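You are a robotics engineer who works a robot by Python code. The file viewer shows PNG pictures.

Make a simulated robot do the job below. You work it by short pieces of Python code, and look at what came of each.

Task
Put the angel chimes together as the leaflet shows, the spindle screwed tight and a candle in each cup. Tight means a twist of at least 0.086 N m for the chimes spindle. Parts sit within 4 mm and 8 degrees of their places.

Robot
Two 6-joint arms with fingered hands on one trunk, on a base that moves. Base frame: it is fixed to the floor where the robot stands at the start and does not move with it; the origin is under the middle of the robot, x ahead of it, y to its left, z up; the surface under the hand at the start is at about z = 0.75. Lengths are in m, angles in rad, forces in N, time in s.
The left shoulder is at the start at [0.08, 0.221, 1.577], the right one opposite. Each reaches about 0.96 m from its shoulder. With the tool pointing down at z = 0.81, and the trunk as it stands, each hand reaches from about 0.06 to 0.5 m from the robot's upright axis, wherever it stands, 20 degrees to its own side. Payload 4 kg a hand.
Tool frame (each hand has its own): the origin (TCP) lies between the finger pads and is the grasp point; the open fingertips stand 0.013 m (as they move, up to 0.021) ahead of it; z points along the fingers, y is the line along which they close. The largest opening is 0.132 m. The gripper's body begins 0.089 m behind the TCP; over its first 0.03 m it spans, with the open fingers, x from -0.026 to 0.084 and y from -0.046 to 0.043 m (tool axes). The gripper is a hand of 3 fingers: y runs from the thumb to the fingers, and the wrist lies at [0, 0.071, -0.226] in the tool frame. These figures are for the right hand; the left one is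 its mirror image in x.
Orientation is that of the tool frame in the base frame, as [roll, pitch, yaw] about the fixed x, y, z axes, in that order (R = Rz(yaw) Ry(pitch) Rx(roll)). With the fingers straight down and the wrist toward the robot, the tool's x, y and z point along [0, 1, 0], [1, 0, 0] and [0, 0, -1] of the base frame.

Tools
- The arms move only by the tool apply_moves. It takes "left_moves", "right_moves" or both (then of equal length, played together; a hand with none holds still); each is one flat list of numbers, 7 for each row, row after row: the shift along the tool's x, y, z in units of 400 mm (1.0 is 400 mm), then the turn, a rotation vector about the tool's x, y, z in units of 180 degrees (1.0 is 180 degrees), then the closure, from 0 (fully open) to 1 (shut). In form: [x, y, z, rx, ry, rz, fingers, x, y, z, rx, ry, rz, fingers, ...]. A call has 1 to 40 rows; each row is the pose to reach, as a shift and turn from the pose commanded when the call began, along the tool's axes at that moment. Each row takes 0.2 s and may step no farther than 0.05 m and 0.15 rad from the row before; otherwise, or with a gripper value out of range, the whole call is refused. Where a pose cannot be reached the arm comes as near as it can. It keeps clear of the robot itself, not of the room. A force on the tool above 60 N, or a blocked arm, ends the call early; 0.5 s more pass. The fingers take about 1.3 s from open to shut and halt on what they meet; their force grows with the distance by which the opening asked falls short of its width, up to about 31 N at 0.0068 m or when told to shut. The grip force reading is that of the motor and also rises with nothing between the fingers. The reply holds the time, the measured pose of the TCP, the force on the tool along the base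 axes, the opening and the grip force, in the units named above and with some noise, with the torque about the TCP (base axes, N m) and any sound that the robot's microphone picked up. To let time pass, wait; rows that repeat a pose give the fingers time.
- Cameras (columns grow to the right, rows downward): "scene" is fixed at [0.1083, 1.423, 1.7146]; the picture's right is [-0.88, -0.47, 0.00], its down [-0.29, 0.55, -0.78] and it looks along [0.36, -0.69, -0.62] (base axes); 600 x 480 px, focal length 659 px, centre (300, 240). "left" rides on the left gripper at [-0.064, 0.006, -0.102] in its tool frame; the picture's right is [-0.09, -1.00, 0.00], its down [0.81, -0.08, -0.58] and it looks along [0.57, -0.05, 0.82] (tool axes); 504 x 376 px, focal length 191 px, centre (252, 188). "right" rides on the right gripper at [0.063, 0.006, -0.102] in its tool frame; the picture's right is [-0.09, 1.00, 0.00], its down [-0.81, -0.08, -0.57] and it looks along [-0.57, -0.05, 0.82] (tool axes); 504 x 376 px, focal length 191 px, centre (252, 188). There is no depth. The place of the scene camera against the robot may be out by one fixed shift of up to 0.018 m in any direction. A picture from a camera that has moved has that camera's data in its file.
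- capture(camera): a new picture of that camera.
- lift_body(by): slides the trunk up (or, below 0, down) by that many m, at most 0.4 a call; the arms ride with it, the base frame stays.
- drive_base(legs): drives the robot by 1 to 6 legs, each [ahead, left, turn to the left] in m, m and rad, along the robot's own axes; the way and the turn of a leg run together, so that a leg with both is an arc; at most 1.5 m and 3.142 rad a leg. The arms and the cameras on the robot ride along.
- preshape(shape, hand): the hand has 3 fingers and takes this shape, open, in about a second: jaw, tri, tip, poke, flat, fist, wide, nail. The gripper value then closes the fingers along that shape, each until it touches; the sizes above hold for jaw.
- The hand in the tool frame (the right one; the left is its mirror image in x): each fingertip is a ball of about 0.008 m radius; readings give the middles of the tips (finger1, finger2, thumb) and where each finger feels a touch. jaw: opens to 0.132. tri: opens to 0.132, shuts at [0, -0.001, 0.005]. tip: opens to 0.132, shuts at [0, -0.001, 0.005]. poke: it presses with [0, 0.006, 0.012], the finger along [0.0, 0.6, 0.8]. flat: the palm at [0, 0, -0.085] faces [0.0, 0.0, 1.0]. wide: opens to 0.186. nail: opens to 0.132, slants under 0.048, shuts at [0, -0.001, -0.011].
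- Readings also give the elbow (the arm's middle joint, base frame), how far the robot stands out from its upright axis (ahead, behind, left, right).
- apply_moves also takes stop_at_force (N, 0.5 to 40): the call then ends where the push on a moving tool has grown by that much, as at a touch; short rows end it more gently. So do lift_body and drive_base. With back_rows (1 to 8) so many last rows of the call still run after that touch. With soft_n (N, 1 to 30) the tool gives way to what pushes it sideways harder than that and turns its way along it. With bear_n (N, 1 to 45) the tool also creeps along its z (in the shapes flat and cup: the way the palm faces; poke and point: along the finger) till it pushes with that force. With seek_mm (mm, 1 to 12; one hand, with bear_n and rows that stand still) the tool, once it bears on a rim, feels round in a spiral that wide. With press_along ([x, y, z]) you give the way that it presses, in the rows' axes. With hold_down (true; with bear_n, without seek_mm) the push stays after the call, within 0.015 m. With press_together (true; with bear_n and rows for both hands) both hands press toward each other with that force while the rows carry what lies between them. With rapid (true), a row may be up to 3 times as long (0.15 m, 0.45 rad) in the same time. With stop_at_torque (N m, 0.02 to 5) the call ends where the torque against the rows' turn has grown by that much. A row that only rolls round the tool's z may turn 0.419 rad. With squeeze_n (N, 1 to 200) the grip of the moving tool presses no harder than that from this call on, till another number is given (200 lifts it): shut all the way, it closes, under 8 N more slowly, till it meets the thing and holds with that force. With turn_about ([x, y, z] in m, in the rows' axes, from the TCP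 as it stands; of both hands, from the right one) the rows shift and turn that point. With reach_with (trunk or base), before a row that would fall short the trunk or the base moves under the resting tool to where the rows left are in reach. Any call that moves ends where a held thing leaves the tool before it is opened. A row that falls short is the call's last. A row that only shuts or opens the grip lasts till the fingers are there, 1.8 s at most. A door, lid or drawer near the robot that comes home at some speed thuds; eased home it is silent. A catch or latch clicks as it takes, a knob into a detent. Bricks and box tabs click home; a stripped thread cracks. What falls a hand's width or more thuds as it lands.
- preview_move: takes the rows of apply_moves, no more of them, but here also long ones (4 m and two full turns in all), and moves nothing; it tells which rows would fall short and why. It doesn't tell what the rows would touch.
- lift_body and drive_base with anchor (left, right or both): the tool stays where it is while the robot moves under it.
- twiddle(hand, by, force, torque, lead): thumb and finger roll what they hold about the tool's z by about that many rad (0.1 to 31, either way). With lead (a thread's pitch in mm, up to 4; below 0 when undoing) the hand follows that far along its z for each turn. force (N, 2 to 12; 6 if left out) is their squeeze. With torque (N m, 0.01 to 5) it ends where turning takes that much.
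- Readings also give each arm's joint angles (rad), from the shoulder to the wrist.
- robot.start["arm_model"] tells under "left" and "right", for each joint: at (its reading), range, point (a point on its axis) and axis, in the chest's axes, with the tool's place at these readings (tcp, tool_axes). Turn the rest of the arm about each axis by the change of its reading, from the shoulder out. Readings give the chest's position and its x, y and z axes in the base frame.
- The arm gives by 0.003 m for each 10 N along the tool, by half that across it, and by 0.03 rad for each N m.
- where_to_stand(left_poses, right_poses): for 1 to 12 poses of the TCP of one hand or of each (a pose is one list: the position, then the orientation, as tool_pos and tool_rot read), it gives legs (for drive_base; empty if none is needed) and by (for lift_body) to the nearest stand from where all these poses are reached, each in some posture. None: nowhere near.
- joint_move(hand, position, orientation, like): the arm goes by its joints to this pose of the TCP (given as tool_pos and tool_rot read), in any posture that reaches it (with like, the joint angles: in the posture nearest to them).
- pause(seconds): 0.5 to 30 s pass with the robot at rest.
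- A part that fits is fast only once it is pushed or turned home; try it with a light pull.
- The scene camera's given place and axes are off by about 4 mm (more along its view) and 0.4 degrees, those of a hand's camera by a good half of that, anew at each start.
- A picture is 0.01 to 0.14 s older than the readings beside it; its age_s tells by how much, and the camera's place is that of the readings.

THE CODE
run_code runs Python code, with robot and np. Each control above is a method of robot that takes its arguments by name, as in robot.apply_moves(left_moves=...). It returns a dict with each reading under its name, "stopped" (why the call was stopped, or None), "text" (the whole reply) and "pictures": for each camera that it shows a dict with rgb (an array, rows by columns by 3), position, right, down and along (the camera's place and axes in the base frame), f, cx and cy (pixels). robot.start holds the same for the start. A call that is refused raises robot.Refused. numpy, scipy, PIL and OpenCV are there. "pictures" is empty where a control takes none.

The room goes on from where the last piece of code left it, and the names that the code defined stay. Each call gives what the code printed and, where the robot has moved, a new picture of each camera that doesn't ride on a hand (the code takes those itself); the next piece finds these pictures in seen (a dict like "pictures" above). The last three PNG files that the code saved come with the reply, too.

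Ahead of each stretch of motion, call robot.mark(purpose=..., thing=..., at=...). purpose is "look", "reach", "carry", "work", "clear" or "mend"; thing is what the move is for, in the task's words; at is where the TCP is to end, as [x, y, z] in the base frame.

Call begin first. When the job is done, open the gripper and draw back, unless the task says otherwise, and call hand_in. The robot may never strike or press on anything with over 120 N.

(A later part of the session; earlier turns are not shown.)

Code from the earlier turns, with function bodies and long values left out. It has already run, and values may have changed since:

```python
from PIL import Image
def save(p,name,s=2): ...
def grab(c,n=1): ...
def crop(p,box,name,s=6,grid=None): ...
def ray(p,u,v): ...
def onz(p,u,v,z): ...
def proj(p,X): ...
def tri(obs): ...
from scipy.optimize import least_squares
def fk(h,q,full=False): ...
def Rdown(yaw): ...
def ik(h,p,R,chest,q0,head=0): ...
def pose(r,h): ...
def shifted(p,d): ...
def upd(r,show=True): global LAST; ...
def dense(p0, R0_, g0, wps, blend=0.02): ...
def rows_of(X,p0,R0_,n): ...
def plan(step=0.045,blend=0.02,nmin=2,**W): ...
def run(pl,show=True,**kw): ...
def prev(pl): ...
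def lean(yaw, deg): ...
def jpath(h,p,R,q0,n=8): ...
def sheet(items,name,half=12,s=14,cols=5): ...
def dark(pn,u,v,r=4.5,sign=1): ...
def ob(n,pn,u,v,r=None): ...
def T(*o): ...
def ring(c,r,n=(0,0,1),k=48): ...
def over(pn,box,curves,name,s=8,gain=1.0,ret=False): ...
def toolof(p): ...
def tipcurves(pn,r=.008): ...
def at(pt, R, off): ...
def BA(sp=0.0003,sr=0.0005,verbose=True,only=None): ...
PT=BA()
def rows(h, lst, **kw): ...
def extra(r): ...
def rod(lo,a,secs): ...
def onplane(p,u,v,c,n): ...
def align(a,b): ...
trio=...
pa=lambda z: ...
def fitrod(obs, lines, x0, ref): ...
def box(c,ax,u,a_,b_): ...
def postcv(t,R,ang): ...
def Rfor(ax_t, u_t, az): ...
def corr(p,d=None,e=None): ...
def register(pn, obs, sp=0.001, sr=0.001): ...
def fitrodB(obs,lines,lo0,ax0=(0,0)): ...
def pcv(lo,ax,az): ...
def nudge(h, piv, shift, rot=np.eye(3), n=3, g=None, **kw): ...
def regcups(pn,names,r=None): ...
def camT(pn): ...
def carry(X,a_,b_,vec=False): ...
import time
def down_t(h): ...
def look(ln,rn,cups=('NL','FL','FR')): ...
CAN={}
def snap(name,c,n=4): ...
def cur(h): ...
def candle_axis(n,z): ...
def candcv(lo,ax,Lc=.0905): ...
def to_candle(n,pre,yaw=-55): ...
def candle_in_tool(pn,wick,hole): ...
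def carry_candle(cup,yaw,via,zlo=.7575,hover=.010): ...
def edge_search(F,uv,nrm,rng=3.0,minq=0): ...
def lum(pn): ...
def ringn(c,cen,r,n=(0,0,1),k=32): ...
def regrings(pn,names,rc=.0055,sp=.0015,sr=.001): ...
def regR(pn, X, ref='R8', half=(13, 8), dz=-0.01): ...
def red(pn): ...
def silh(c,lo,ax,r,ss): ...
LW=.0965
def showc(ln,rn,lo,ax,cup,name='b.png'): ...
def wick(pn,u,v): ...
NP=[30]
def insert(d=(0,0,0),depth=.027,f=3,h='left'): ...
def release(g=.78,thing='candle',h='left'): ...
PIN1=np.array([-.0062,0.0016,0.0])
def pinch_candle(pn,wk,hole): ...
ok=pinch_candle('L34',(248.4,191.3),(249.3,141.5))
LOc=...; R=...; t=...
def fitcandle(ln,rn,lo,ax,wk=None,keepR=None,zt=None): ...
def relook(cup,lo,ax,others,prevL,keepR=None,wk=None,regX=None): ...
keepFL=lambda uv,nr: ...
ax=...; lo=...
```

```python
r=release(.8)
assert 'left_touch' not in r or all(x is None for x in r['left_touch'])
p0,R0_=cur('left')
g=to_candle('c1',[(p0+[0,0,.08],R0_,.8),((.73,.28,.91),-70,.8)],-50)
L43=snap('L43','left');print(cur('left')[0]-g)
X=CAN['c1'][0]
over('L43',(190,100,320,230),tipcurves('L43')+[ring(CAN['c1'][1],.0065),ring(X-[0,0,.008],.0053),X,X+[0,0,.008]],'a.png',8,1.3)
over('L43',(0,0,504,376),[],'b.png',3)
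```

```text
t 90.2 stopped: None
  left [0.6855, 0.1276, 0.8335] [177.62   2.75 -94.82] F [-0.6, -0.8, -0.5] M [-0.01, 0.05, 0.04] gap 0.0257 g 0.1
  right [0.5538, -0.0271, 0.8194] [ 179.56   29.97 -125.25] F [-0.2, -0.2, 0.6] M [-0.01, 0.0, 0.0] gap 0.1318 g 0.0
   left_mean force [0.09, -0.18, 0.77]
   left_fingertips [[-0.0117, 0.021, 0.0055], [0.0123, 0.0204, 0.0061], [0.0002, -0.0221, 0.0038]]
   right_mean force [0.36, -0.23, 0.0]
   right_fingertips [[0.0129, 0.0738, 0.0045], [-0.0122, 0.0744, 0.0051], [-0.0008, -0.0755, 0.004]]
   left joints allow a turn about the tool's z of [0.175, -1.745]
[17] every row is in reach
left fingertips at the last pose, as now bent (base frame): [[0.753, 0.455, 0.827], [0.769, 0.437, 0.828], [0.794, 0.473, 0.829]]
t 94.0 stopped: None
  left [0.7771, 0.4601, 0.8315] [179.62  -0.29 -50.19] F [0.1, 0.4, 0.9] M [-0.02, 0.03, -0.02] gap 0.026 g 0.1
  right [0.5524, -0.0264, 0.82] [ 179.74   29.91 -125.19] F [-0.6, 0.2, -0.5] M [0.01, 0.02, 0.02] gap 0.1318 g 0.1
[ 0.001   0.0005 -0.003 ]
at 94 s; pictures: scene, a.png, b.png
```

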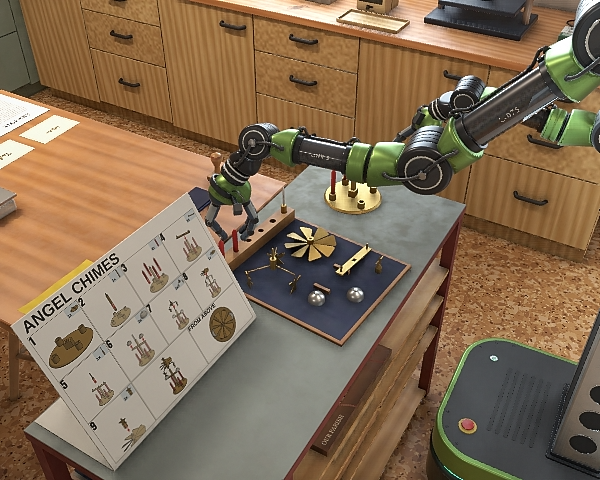

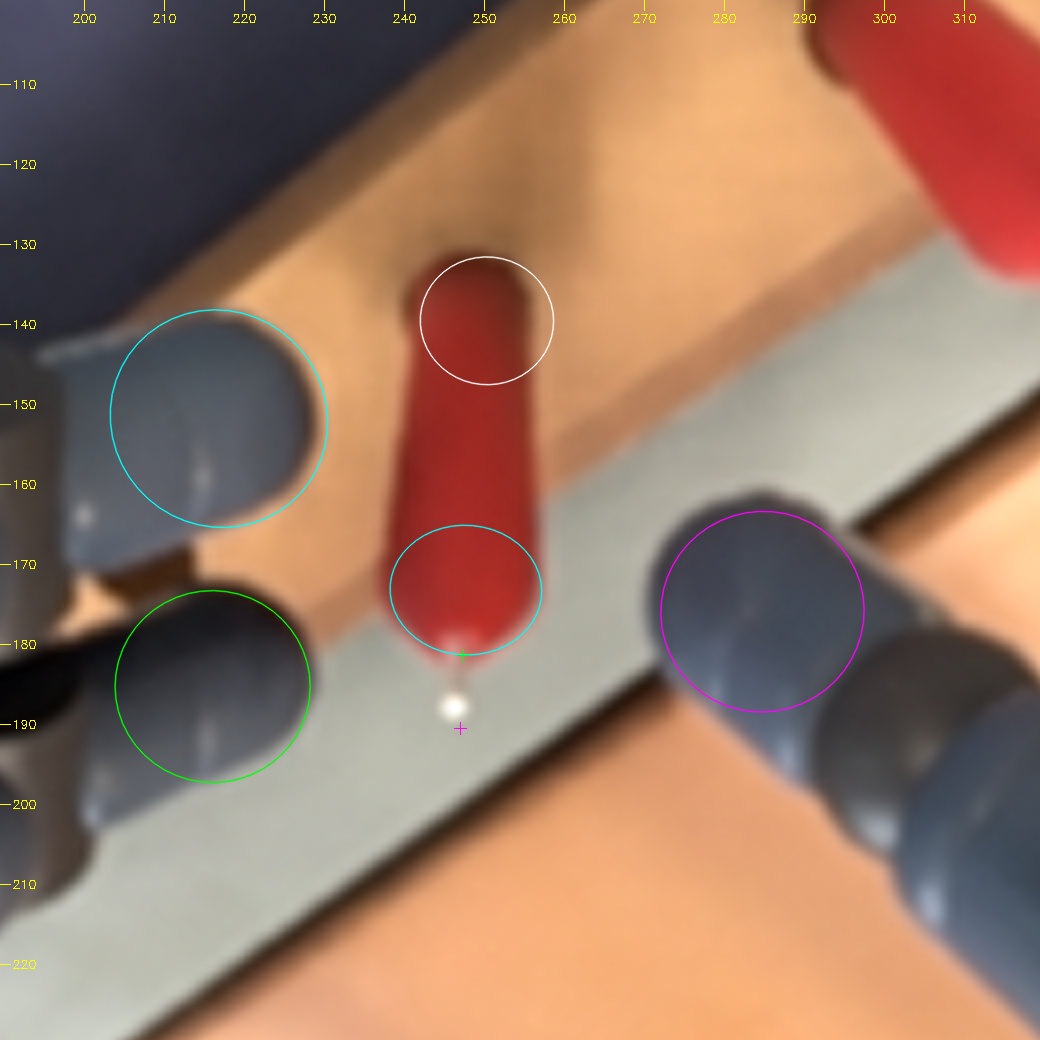

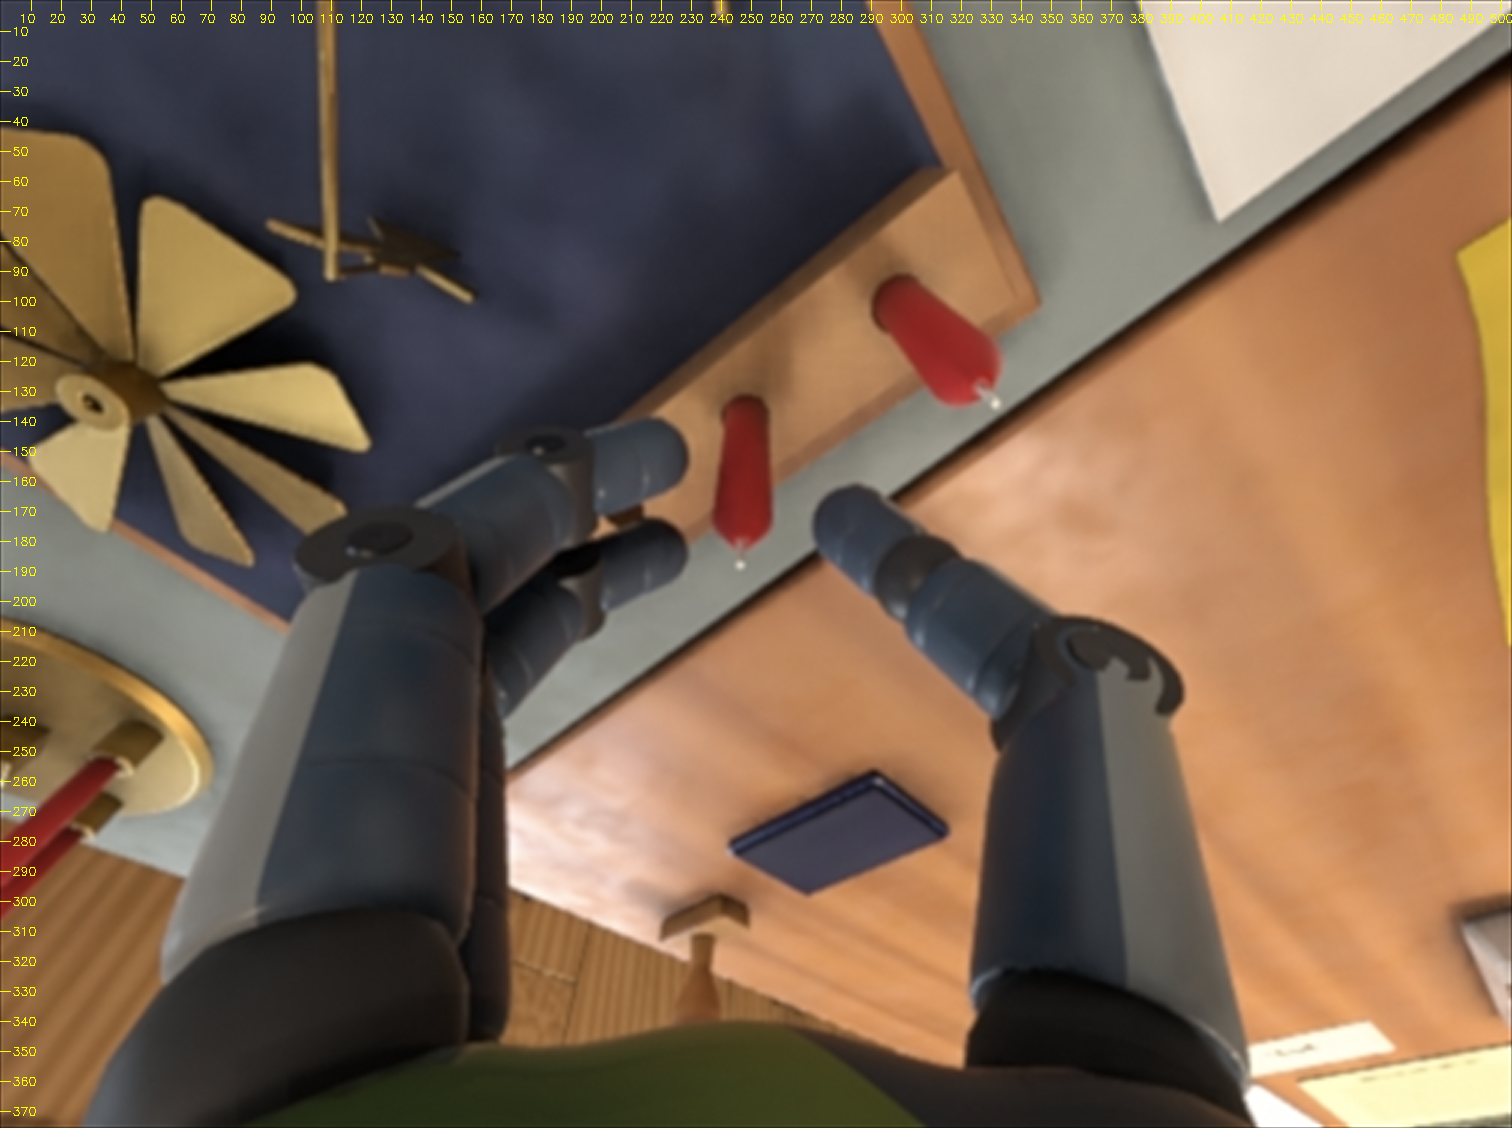

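```python
print('c0',onz(corr('L43'),331.5,134,.8555),onz(corr('L43'),299.5,100,.7895),'leaflet foot',onz(corr('L43'),406,73,.752))
ok=pinch_candle('L43',(246.2,187.9),(248,138.6))
if ok:
    LOc=carry_candle('NR',-90,[((.71,.33,.907),-65),((.60,.17,.907),-85)],zlo=.7605)
    look('L44','R44',None)
    t,R=toolof('L44')
    regrings('L44',['NR','NL']);regR('R44',PT['NR'])
    lo,ax=fitcandle('L44','R44',t+R@LOc+[0.002,-.001,.001],np.array([-.03,0.03,1.]));print(lo-PT['NR'],ax,R.T@(lo-t));showc('L44','R44',lo,ax,'NR','b.png')
    over('L44',(140,0,370,220),[ring(PT[n],.0057) for n in ['FR','FL','NR','NL']],'a.png',5,1.3)
```

```text
c0 [0.7752 0.5072 0.8555] [0.7751 0.5072 0.7895] leaflet foot [0.8305 0.5813 0.752 ]
wick [-0.0073  0.0025 -0.0229] hole [-0.0072  0.0026  0.0431] at tips [-0.0073  0.0026  0.005 ]
[-0.0014  0.0002  0.002 ]
t 95.9 stopped: None
  left [0.7757, 0.4614, 0.8344] [179.62  -0.29 -50.19] F [-0.5, -0.2, 0.3] M [0.0, 0.04, 0.01] gap 0.0036 g 8.9
  right [0.5525, -0.0265, 0.82] [ 179.74   29.91 -125.19] F [-0.2, 0.4, -0.6] M [-0.03, -0.01, -0.05] gap 0.1318 g 0.1
   left_mean force [0.08, -0.15, 0.22]
   left_fingertips [[-0.0118, 0.0118, 0.0063], [0.0119, 0.0035, 0.003], [-0.0002, -0.0087, 0.0021]]
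   left_touch [[-0.0082, 0.0075, 0.0058], None, [-0.0018, -0.0026, 0.0027]]
   right_mean force [-0.09, 0.13, 0.16]
   right_fingertips [[0.0129, 0.0738, 0.0045], [-0.0122, 0.0744, 0.0051], [-0.0008, -0.0755, 0.004]]
   left joints allow a turn about the tool's z of [0.349, -0.873]
[23] every row is in reach
left fingertips at the last pose, as now bent (base frame): [[0.595, 0.061, 0.853], [0.604, 0.037, 0.856], [0.616, 0.049, 0.856]]
t 101.0 stopped: None
  left [0.607, 0.0494, 0.8612] [-179.62    0.4   -89.78] F [0.7, 0.1, 0.3] M [-0.02, 0.0, 0.01] gap 0.0005 g 9.0
  right [0.5528, -0.027, 0.8198] [ 179.79   30.02 -125.25] F [0.4, 0.1, -0.3] M [0.01, 0.01, 0.0] gap 0.1318 g 0.0
   left_fingertips [[-0.0117, 0.0114, 0.0057], [0.012, 0.0017, 0.0026], [-0.0001, -0.0095, 0.0036]]
   left_touch [[-0.0084, 0.0072, 0.0058], None, [-0.0021, -0.0031, 0.0049]]
   right_fingertips [[0.0129, 0.0738, 0.0045], [-0.0122, 0.0744, 0.0051], [-0.0008, -0.0755, 0.004]]
   left joints allow a turn about the tool's z of [0.349, -1.396]
L44 reg [-0.9 -1.1 -0.7  0.1 -0.2  5.8] r 0.005950218568087762 n 51 med 0.09530858281270363
R44 shift [ 0.   -0.03]
candle r 0.00556 n 80 med 0.13 wick (245.46, 187.92) [-0.   3.3]
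[0.0013 0.0006 0.0086] [-0.0228 -0.0277  0.9994] [-0.007   0.0022  0.0741]
at 101 s; pictures: scene, b.png, a.png
```

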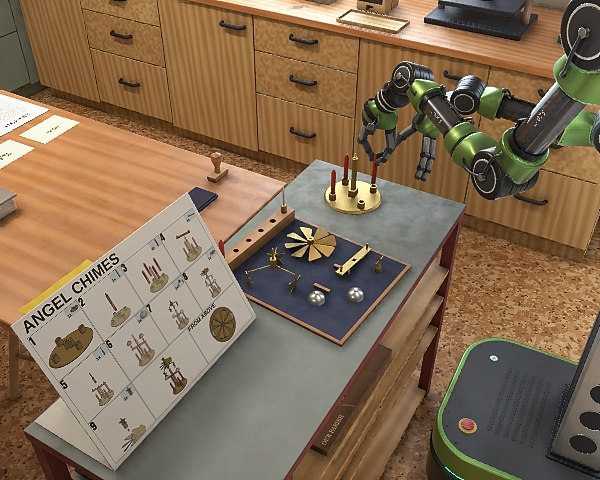

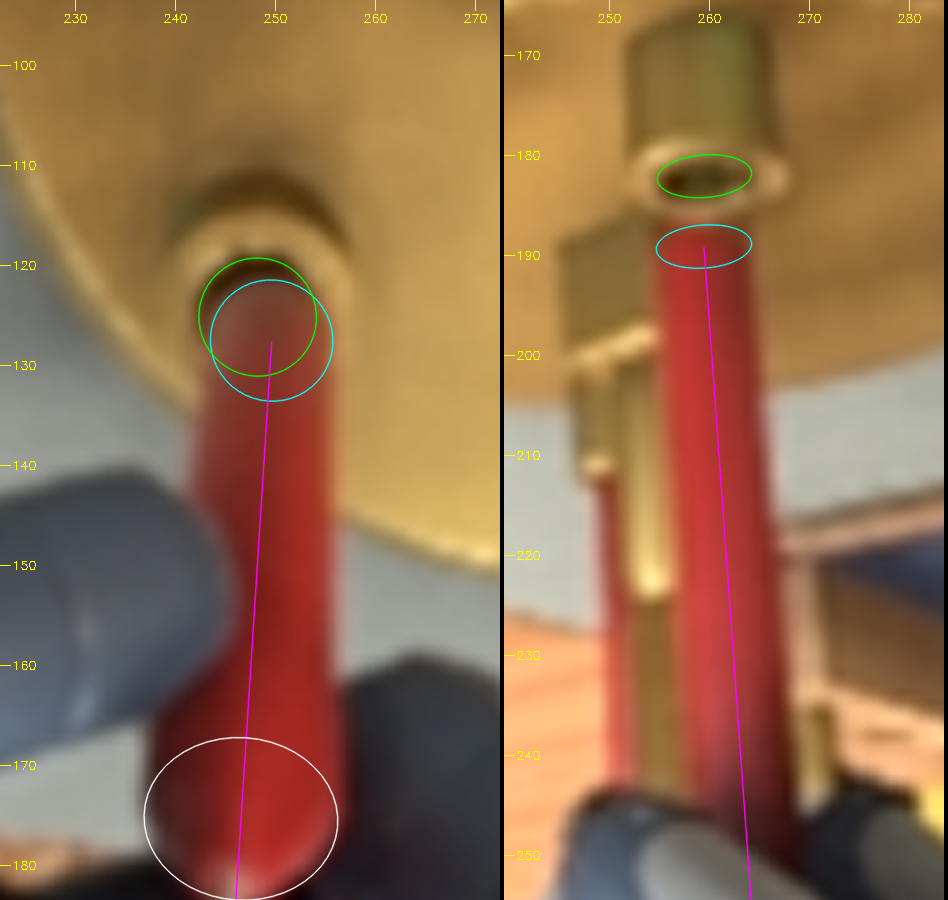

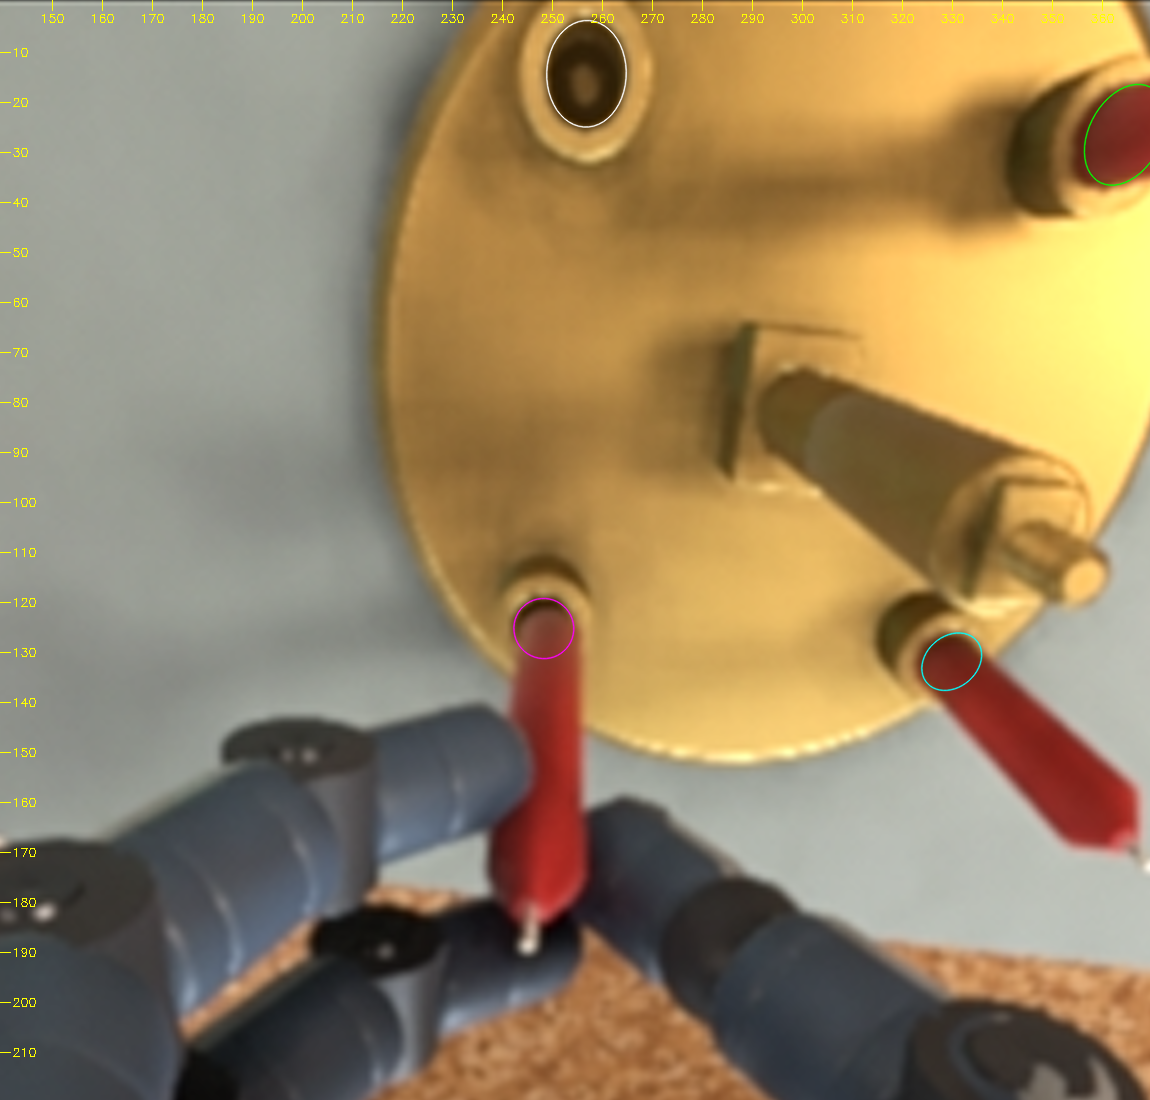

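```python
r=nudge('left',lo,PT['NR']+[0,0,.004]-lo,align(np.array([-.02,-.012,1]),[0,0,1]),n=3);time.sleep(.8)
NP[0]=44
lo,ax,ln=relook('NR',lo,ax,['NL'],'L44')
```

```text
t 101.9 stopped: None
  left [0.6071, 0.0498, 0.8551] [179.34  -0.23 -89.78] F [0.1, 0.3, -0.6] M [-0.01, 0.0, -0.01] gap 0.0005 g 9.1
  right [0.5528, -0.027, 0.8198] [ 179.79   30.02 -125.25] F [0.6, 0.5, -0.2] M [0.0, -0.01, 0.01] gap 0.1318 g 0.0
L45 reg [ 0.9 -1.1 -1.9  0.1 -0.   7. ] r 0.005994440186229005 n 48 med 0.10482239103602387
R45 shift [-0.02 -0.19]
carried [0.0003 0.0005 0.0047] [-0.0034 -0.0204  0.9998]
candle r 0.00557 n 75 med 0.17 wick (245.18, 188.4) [-0.   3.5]
off [0.0003 0.001  0.0047] [-0.0042 -0.0322  0.9995]
at 102 s; pictures: scene, b.png
```

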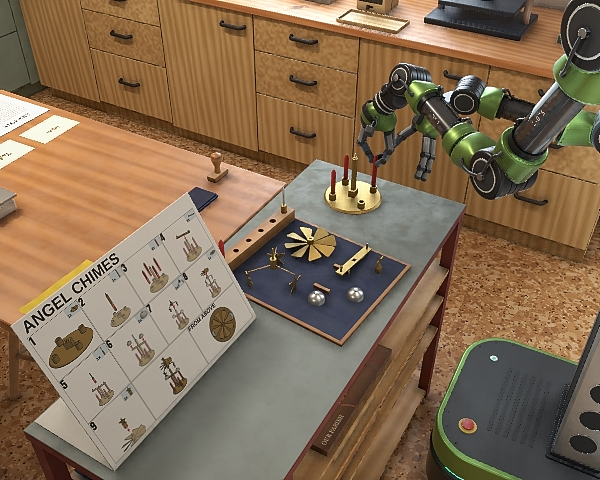

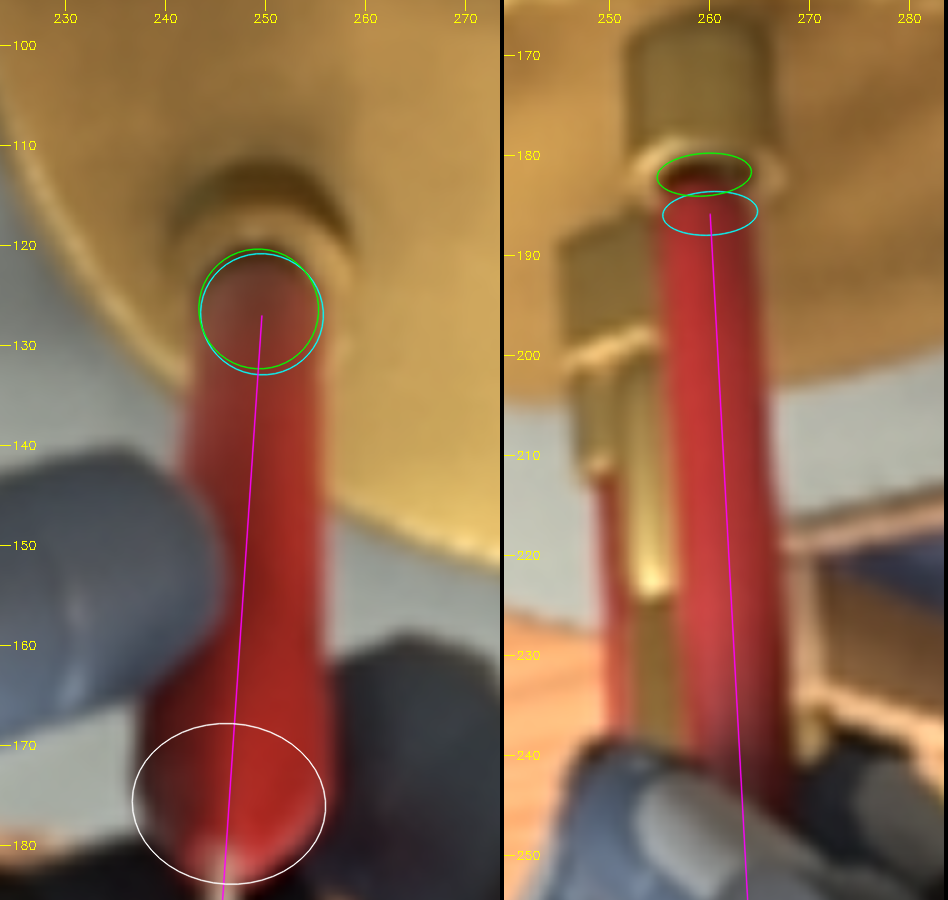

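```python
r=insert((-.0002,-.0004),f=4)
look('L46','R46',None)
Image.fromarray(np.hstack([over('R46',(235,160,280,250),[],'',10,1.2,True),over('L46',(225,105,280,195),[],'',10,1.3,True)])).save('b.png')
```

```text
t 104.2 stopped: stopped in row 8 (left hand): the force on the tool changed by as much as was asked; the commanded pose now lies on the row's line, as far along as the tool got
  left [0.6075, 0.0486, 0.8346] [179.16  -0.11 -89.84] F [0.3, 0.6, 0.3] M [-0.02, 0.02, -0.01] gap 0.004 g 8.7
  right [0.5531, -0.027, 0.8198] [ 179.79   30.02 -125.25] F [0.2, -0.3, 0.3] M [0.03, 0.01, -0.02] gap 0.1318 g 0.0
went down 0.02116902648517649
   left_fingertips [[-0.0116, 0.0108, 0.0044], [0.012, 0.0017, 0.0026], [0.0004, -0.0094, 0.0027]]
   left_touch [[-0.0088, 0.0078, 0.0047], None, [-0.0017, -0.0033, 0.0037]]
   right_fingertips [[0.0129, 0.0738, 0.0045], [-0.0122, 0.0744, 0.0051], [-0.0008, -0.0755, 0.004]]
   left joints allow a turn about the tool's z of [0.349, -1.571]
   stopped in row 8 (left hand) the force on the tool changed by as much as was asked; the commanded pose now lies on the row's line, as far along as the tool got
at 104 s; pictures: scene, b.png
```

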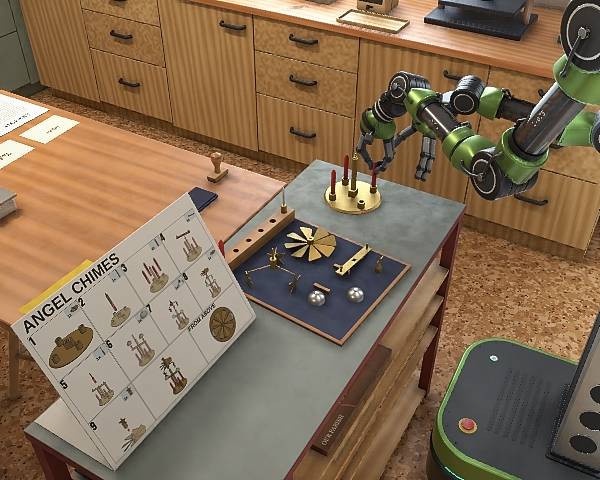

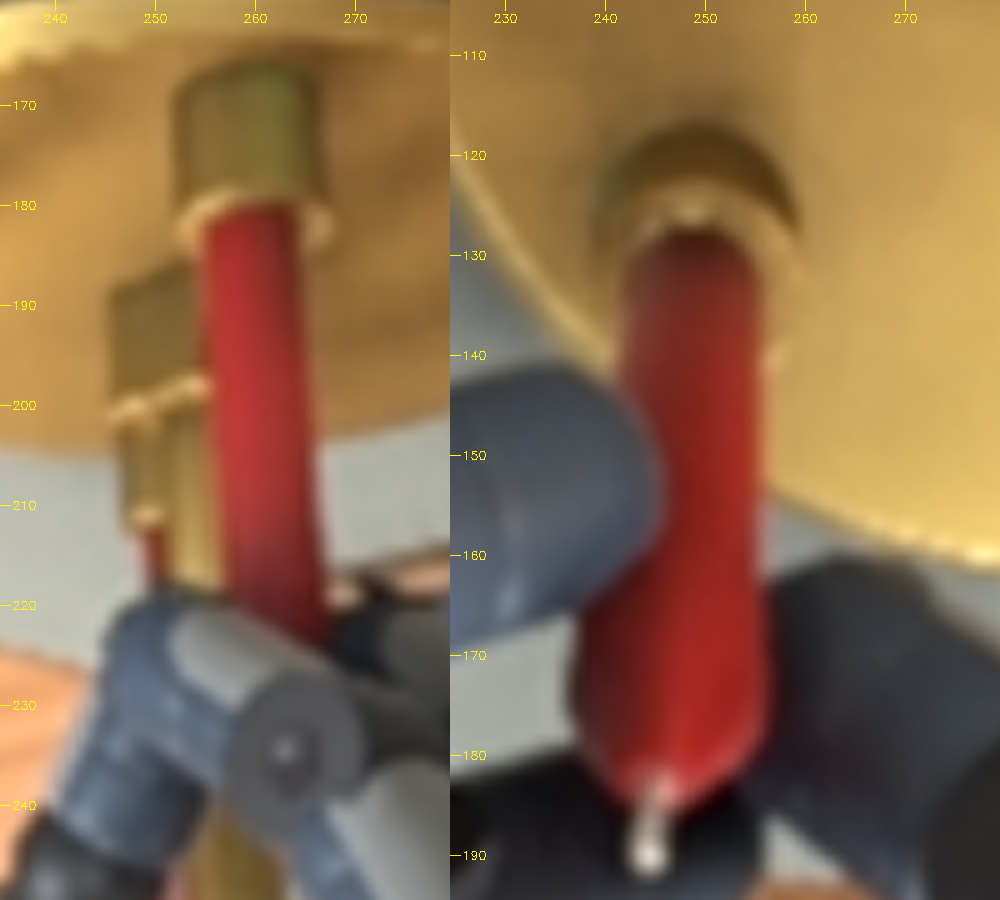

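```python
r=release(.8)
assert 'left_touch' not in r or all(x is None for x in r['left_touch'])
CAN['c0']=(np.array([.7755,.5074,.848]),np.array([.7755,.5074,.7895]))
p0,R0_=cur('left')
g=to_candle('c0',[(p0+[0,0,.082],R0_,.8),((.66,.25,.915),-65,.8)],-33)
L47=snap('L47','left');print(cur('left')[0]-g)
X=CAN['c0'][0]
over('L47',(190,100,320,230),tipcurves('L47')+[ring(CAN['c0'][1],.0065),ring(X-[0,0,.008],.0053),X,X+[0,0,.008]],'a.png',8,1.3)
```

```text
t 105.8 stopped: None
  left [0.6072, 0.0496, 0.8328] [179.28  -0.17 -89.9 ] F [0.3, -0.3, 0.2] M [0.02, -0.01, 0.0] gap 0.0252 g 0.1
  right [0.5528, -0.027, 0.8198] [ 179.79   30.02 -125.25] F [-0.2, 0.1, -0.6] M [0.02, -0.03, 0.0] gap 0.1318 g 0.1
   left_mean force [-0.21, -0.08, 0.2]
   left_fingertips [[-0.0115, 0.0215, 0.0057], [0.0118, 0.0209, 0.005], [0.0002, -0.0219, 0.0041]]
   right_mean force [0.1, 0.08, -0.03]
   right_fingertips [[0.0129, 0.0738, 0.0045], [-0.0122, 0.0744, 0.0051], [-0.0008, -0.0755, 0.004]]
   left joints allow a turn about the tool's z of [0.349, -1.571]
[22] every row is in reach
left fingertips at the last pose, as now bent (base frame): [[0.761, 0.495, 0.827], [0.781, 0.482, 0.827], [0.794, 0.524, 0.828]]
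t 110.8 stopped: None
  left [0.7821, 0.5054, 0.8319] [179.62  -0.29 -33.12] F [-0.2, 0.3, 0.6] M [-0.01, 0.03, 0.03] gap 0.0252 g 0.0
  right [0.5528, -0.0261, 0.8212] [ 179.62   29.97 -125.31] F [-0.1, 0.9, -0.5] M [-0.01, 0.0, -0.04] gap 0.1318 g 0.0
[ 0.      0.0007 -0.0029]
at 111 s; pictures: scene, a.png
```

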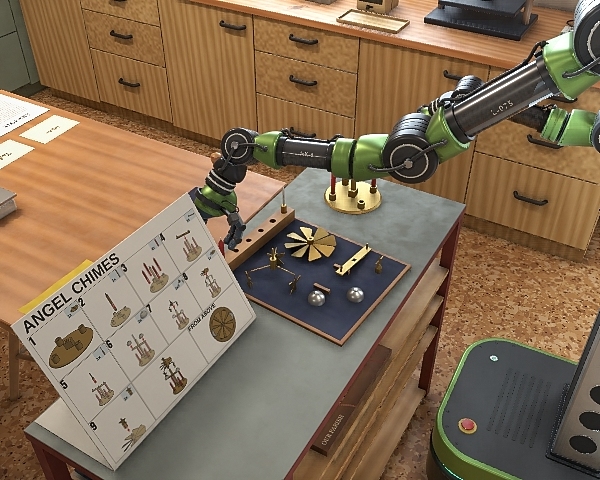

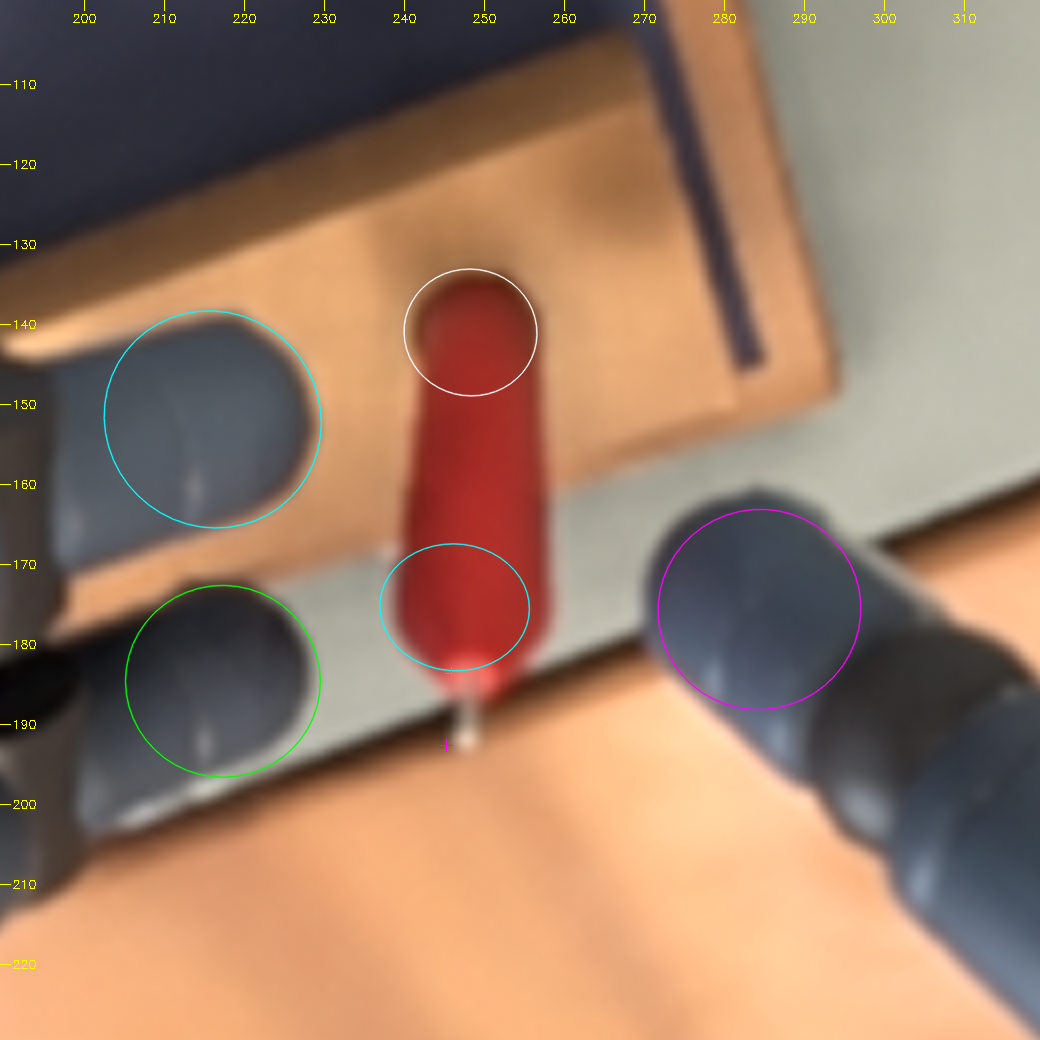

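```python
ok=pinch_candle('L47',(247.7,192),(248.6,140.7))
if ok:
    LOc=carry_candle('NL',-50,[((.735,.39,.907),-40)],zlo=.7605,hover=.011)
    look('L48','R48',None)
    t,R=toolof('L48')
    regrings('L48',['NL']);regR('R48',PT['NL'])
    lo,ax=fitcandle('L48','R48',t+R@LOc+[0.001,-.001,0],np.array([-.03,0.0,1.]));print(lo-PT['NL'],ax,R.T@(lo-t));showc('L48','R48',lo,ax,'NL','b.png')
    over('L48',(140,50,370,270),[ring(PT[n],.0057) for n in ['FR','FL','NR','NL']],'a.png',5,1.3)
```

```text
wick [-0.0051  0.0016 -0.0232] hole [-0.0056  0.002   0.0428] at tips [-0.0053  0.0018  0.005 ]
[ 0.0006 -0.0006  0.0019]
t 113.0 stopped: None
  left [0.7831, 0.5054, 0.8337] [179.62  -0.4  -33.12] F [0.2, 0.1, -0.9] M [0.02, 0.05, -0.01] gap 0.0048 g 9.4
  right [0.553, -0.0261, 0.8211] [ 179.62   29.97 -125.31] F [-0.8, 1.6, -0.5] M [-0.01, 0.02, 0.0] gap 0.1318 g 0.1
   left_mean force [-0.15, 0.22, 0.01]
   left_fingertips [[-0.0124, 0.0124, 0.0053], [0.0112, 0.0064, 0.0041], [-0.0002, -0.0103, 0.0037]]
   left_touch [[-0.0083, 0.0071, 0.0045], None, [-0.0039, -0.004, 0.0039]]
   right_mean force [-0.15, -0.06, -0.16]
   right_fingertips [[0.0129, 0.0738, 0.0045], [-0.0122, 0.0744, 0.0051], [-0.0008, -0.0755, 0.004]]
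   left joints allow a turn about the tool's z of [0.524, -0.524]
[21] every row is in reach
left fingertips at the last pose, as now bent (base frame): [[0.593, 0.133, 0.855], [0.614, 0.118, 0.856], [0.618, 0.138, 0.857]]
t 117.7 stopped: None
  left [0.6101, 0.132, 0.8599] [179.62   0.23 -49.9 ] F [-0.5, -0.7, 0.3] M [-0.04, 0.03, 0.01] gap 0.003 g 8.2
  right [0.5536, -0.0271, 0.8206] [ 179.68   29.97 -125.31] F [-1.2, 0.5, -0.7] M [-0.01, 0.0, 0.01] gap 0.1318 g 0.1
   left_fingertips [[-0.0121, 0.0122, 0.0064], [0.0125, 0.0015, 0.0027], [-0.0003, -0.0095, 0.0023]]
   left_touch [[-0.0093, 0.006, 0.0049], None, [-0.0032, -0.0041, 0.0039]]
   right_fingertips [[0.0129, 0.0738, 0.0045], [-0.0122, 0.0744, 0.0051], [-0.0008, -0.0755, 0.004]]
   left joints allow a turn about the tool's z of [0.873, -0.698]
L48 reg [ 1.   0.   0.2 -0.   0.1  0. ] r 0.005735126908431741 n 23 med 0.08277500459501057
R48 shift [-0.04 -0.12]
candle r 0.00557 n 81 med 0.18 wick (244.37, 179.77) [-0.1  5.8]
[0.0049 0.0019 0.0122] [-0.0663 -0.0119  0.9977] [-0.0038 -0.004   0.0717]
at 118 s; pictures: scene, b.png, a.png
```

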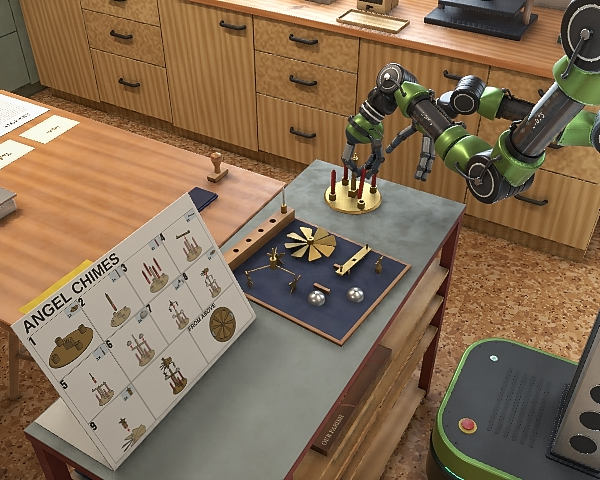

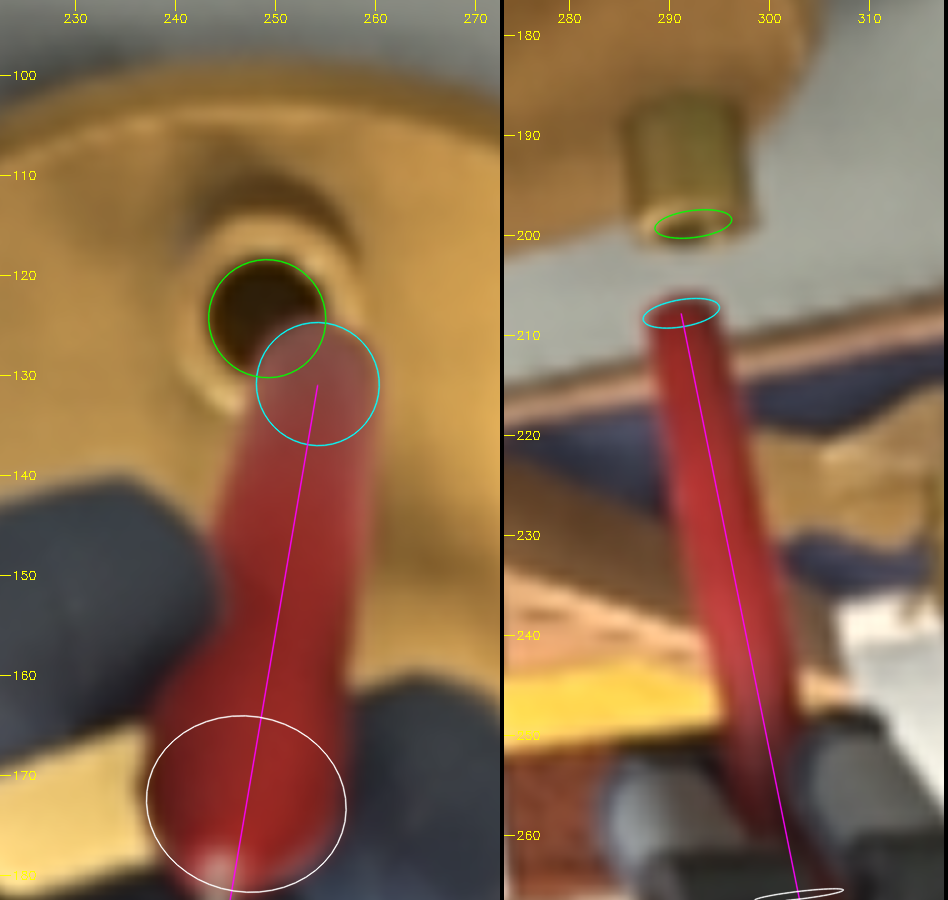

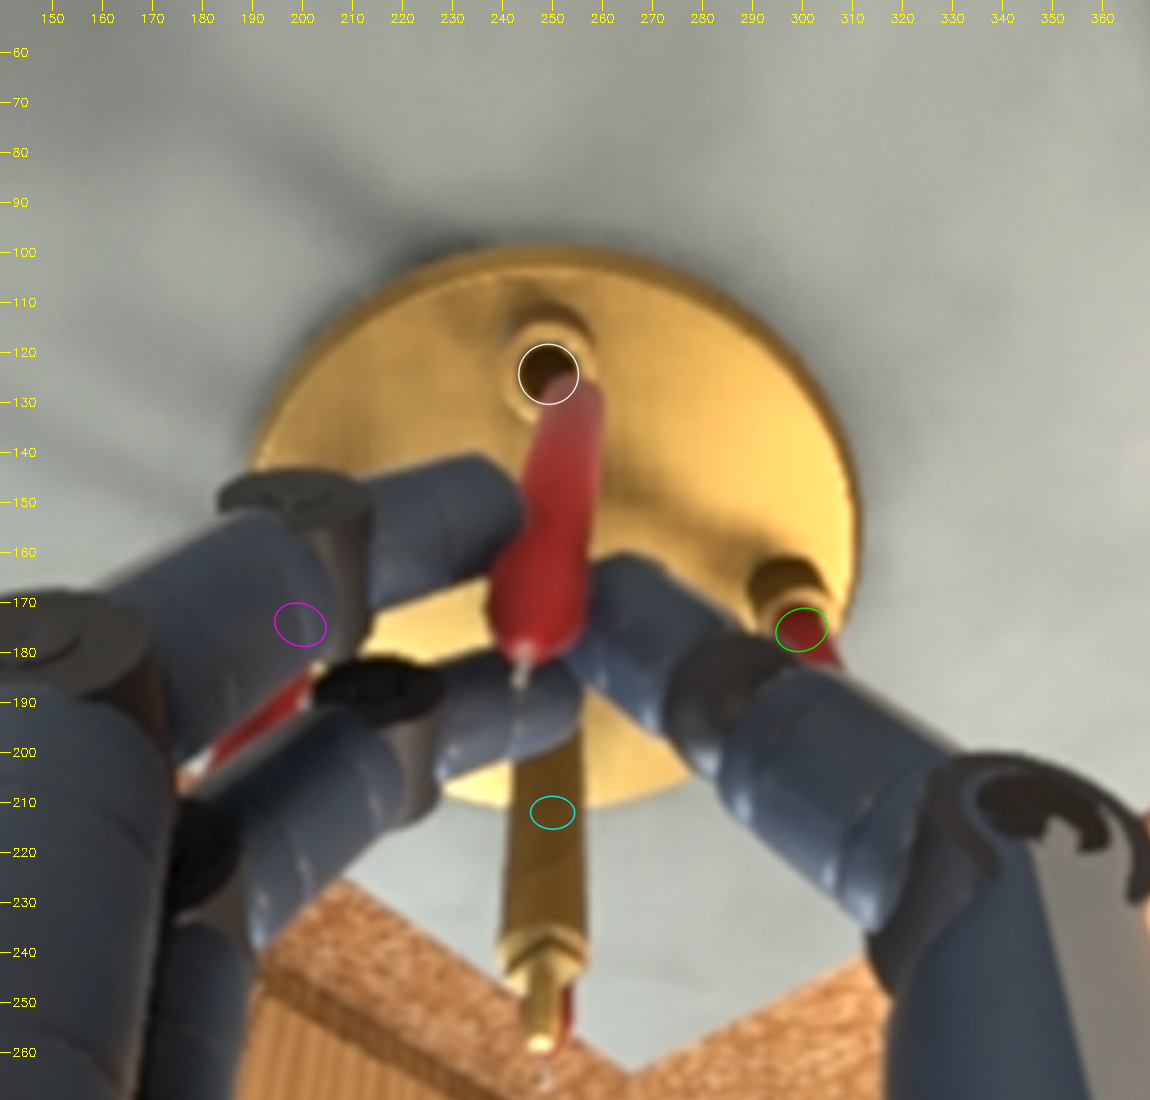

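```python
lo,ax=fitcandle('L48','R48',lo,ax,(243.5,185.5));print(lo-PT['NL'],ax)
r=nudge('left',lo,PT['NL']+[0,0,.0045]-lo,align(ax,[0,0,1]),n=4);time.sleep(.8)
NP[0]=48
lo,ax,ln=relook('NL',lo,ax,[],'L48',wk=(243.5,185.5))
```

```text
candle r 0.00557 n 81 med 0.18 wick (243.5, 185.5) [-0.   2.4]
[0.005  0.0019 0.0122] [-0.0692 -0.016   0.9975]
t 119.0 stopped: None
  left [0.6095, 0.13, 0.853] [176.36   2.23 -50.02] F [0.1, 0.2, -0.1] M [0.0, 0.02, 0.01] gap 0.003 g 8.8
  right [0.5536, -0.0271, 0.8205] [ 179.68   29.97 -125.31] F [0.9, -0.5, -0.5] M [0.0, -0.04, 0.02] gap 0.1318 g 0.1
L49 reg [ 0.3 -0.9 -0.1  0.1  0.   0. ] r 0.005592153180830472 n 13 med 0.09498022273481427
R49 shift [-0.02 -0.47]
carried [-0.0008 -0.0007  0.0038] [-0.0047 -0.0056  1.    ]
candle r 0.00557 n 75 med 0.24 wick (243.5, 185.5) [-0.1  3.6]
off [-0.0012  0.      0.0038] [ 0.0076 -0.0213  0.9997]
at 119 s; pictures: scene, b.png
```

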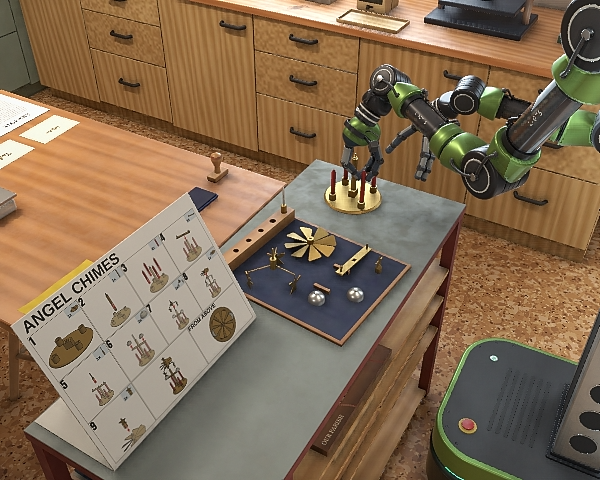

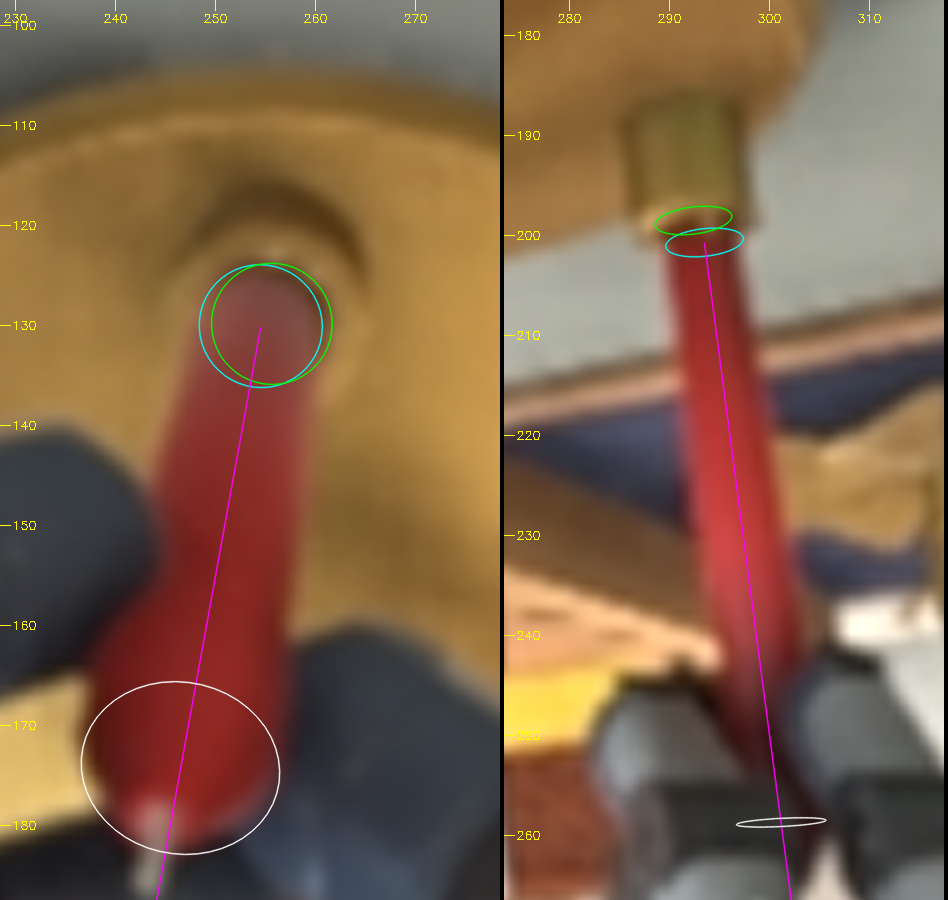

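```python
r=insert((.0010,.0002),f=4)
look('L50','R50',None);S13=snap('S13','scene',8)
Image.fromarray(np.hstack([over('R50',(270,175,315,265),[],'',10,1.2,True),over('L50',(225,105,280,195),[],'',10,1.3,True)])).save('b.png')
crop(S13,(320,235,395,300),'a.png',16,5)
```

```text
t 120.2 stopped: stopped in row 4 (left hand): the force on the tool changed by as much as was asked; the commanded pose now lies on the row's line, as far along as the tool got
  left [0.6103, 0.1284, 0.851] [176.36   2.06 -49.9 ] F [0.5, -0.1, 1.5] M [0.04, 0.0, 0.04] gap 0.0031 g 9.1
  right [0.554, -0.0271, 0.8204] [ 179.68   29.97 -125.31] F [0.3, -0.4, -0.3] M [-0.01, 0.01, -0.04] gap 0.1318 g 0.0
went down 0.0017162283503601161
   left_fingertips [[-0.0119, 0.0116, 0.0048], [0.0125, 0.0015, 0.0027], [-0.0003, -0.0095, 0.0023]]
   left_touch [[-0.0088, 0.0066, 0.0048], None, [-0.0025, -0.0041, 0.0036]]
   right_fingertips [[0.0129, 0.0738, 0.0045], [-0.0122, 0.0744, 0.0051], [-0.0008, -0.0755, 0.004]]
   left joints allow a turn about the tool's z of [0.873, -0.698]
   stopped in row 4 (left hand) the force on the tool changed by as much as was asked; the commanded pose now lies on the row's line, as far along as the tool got
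at 120 s; pictures: scene, b.png, a.png
```

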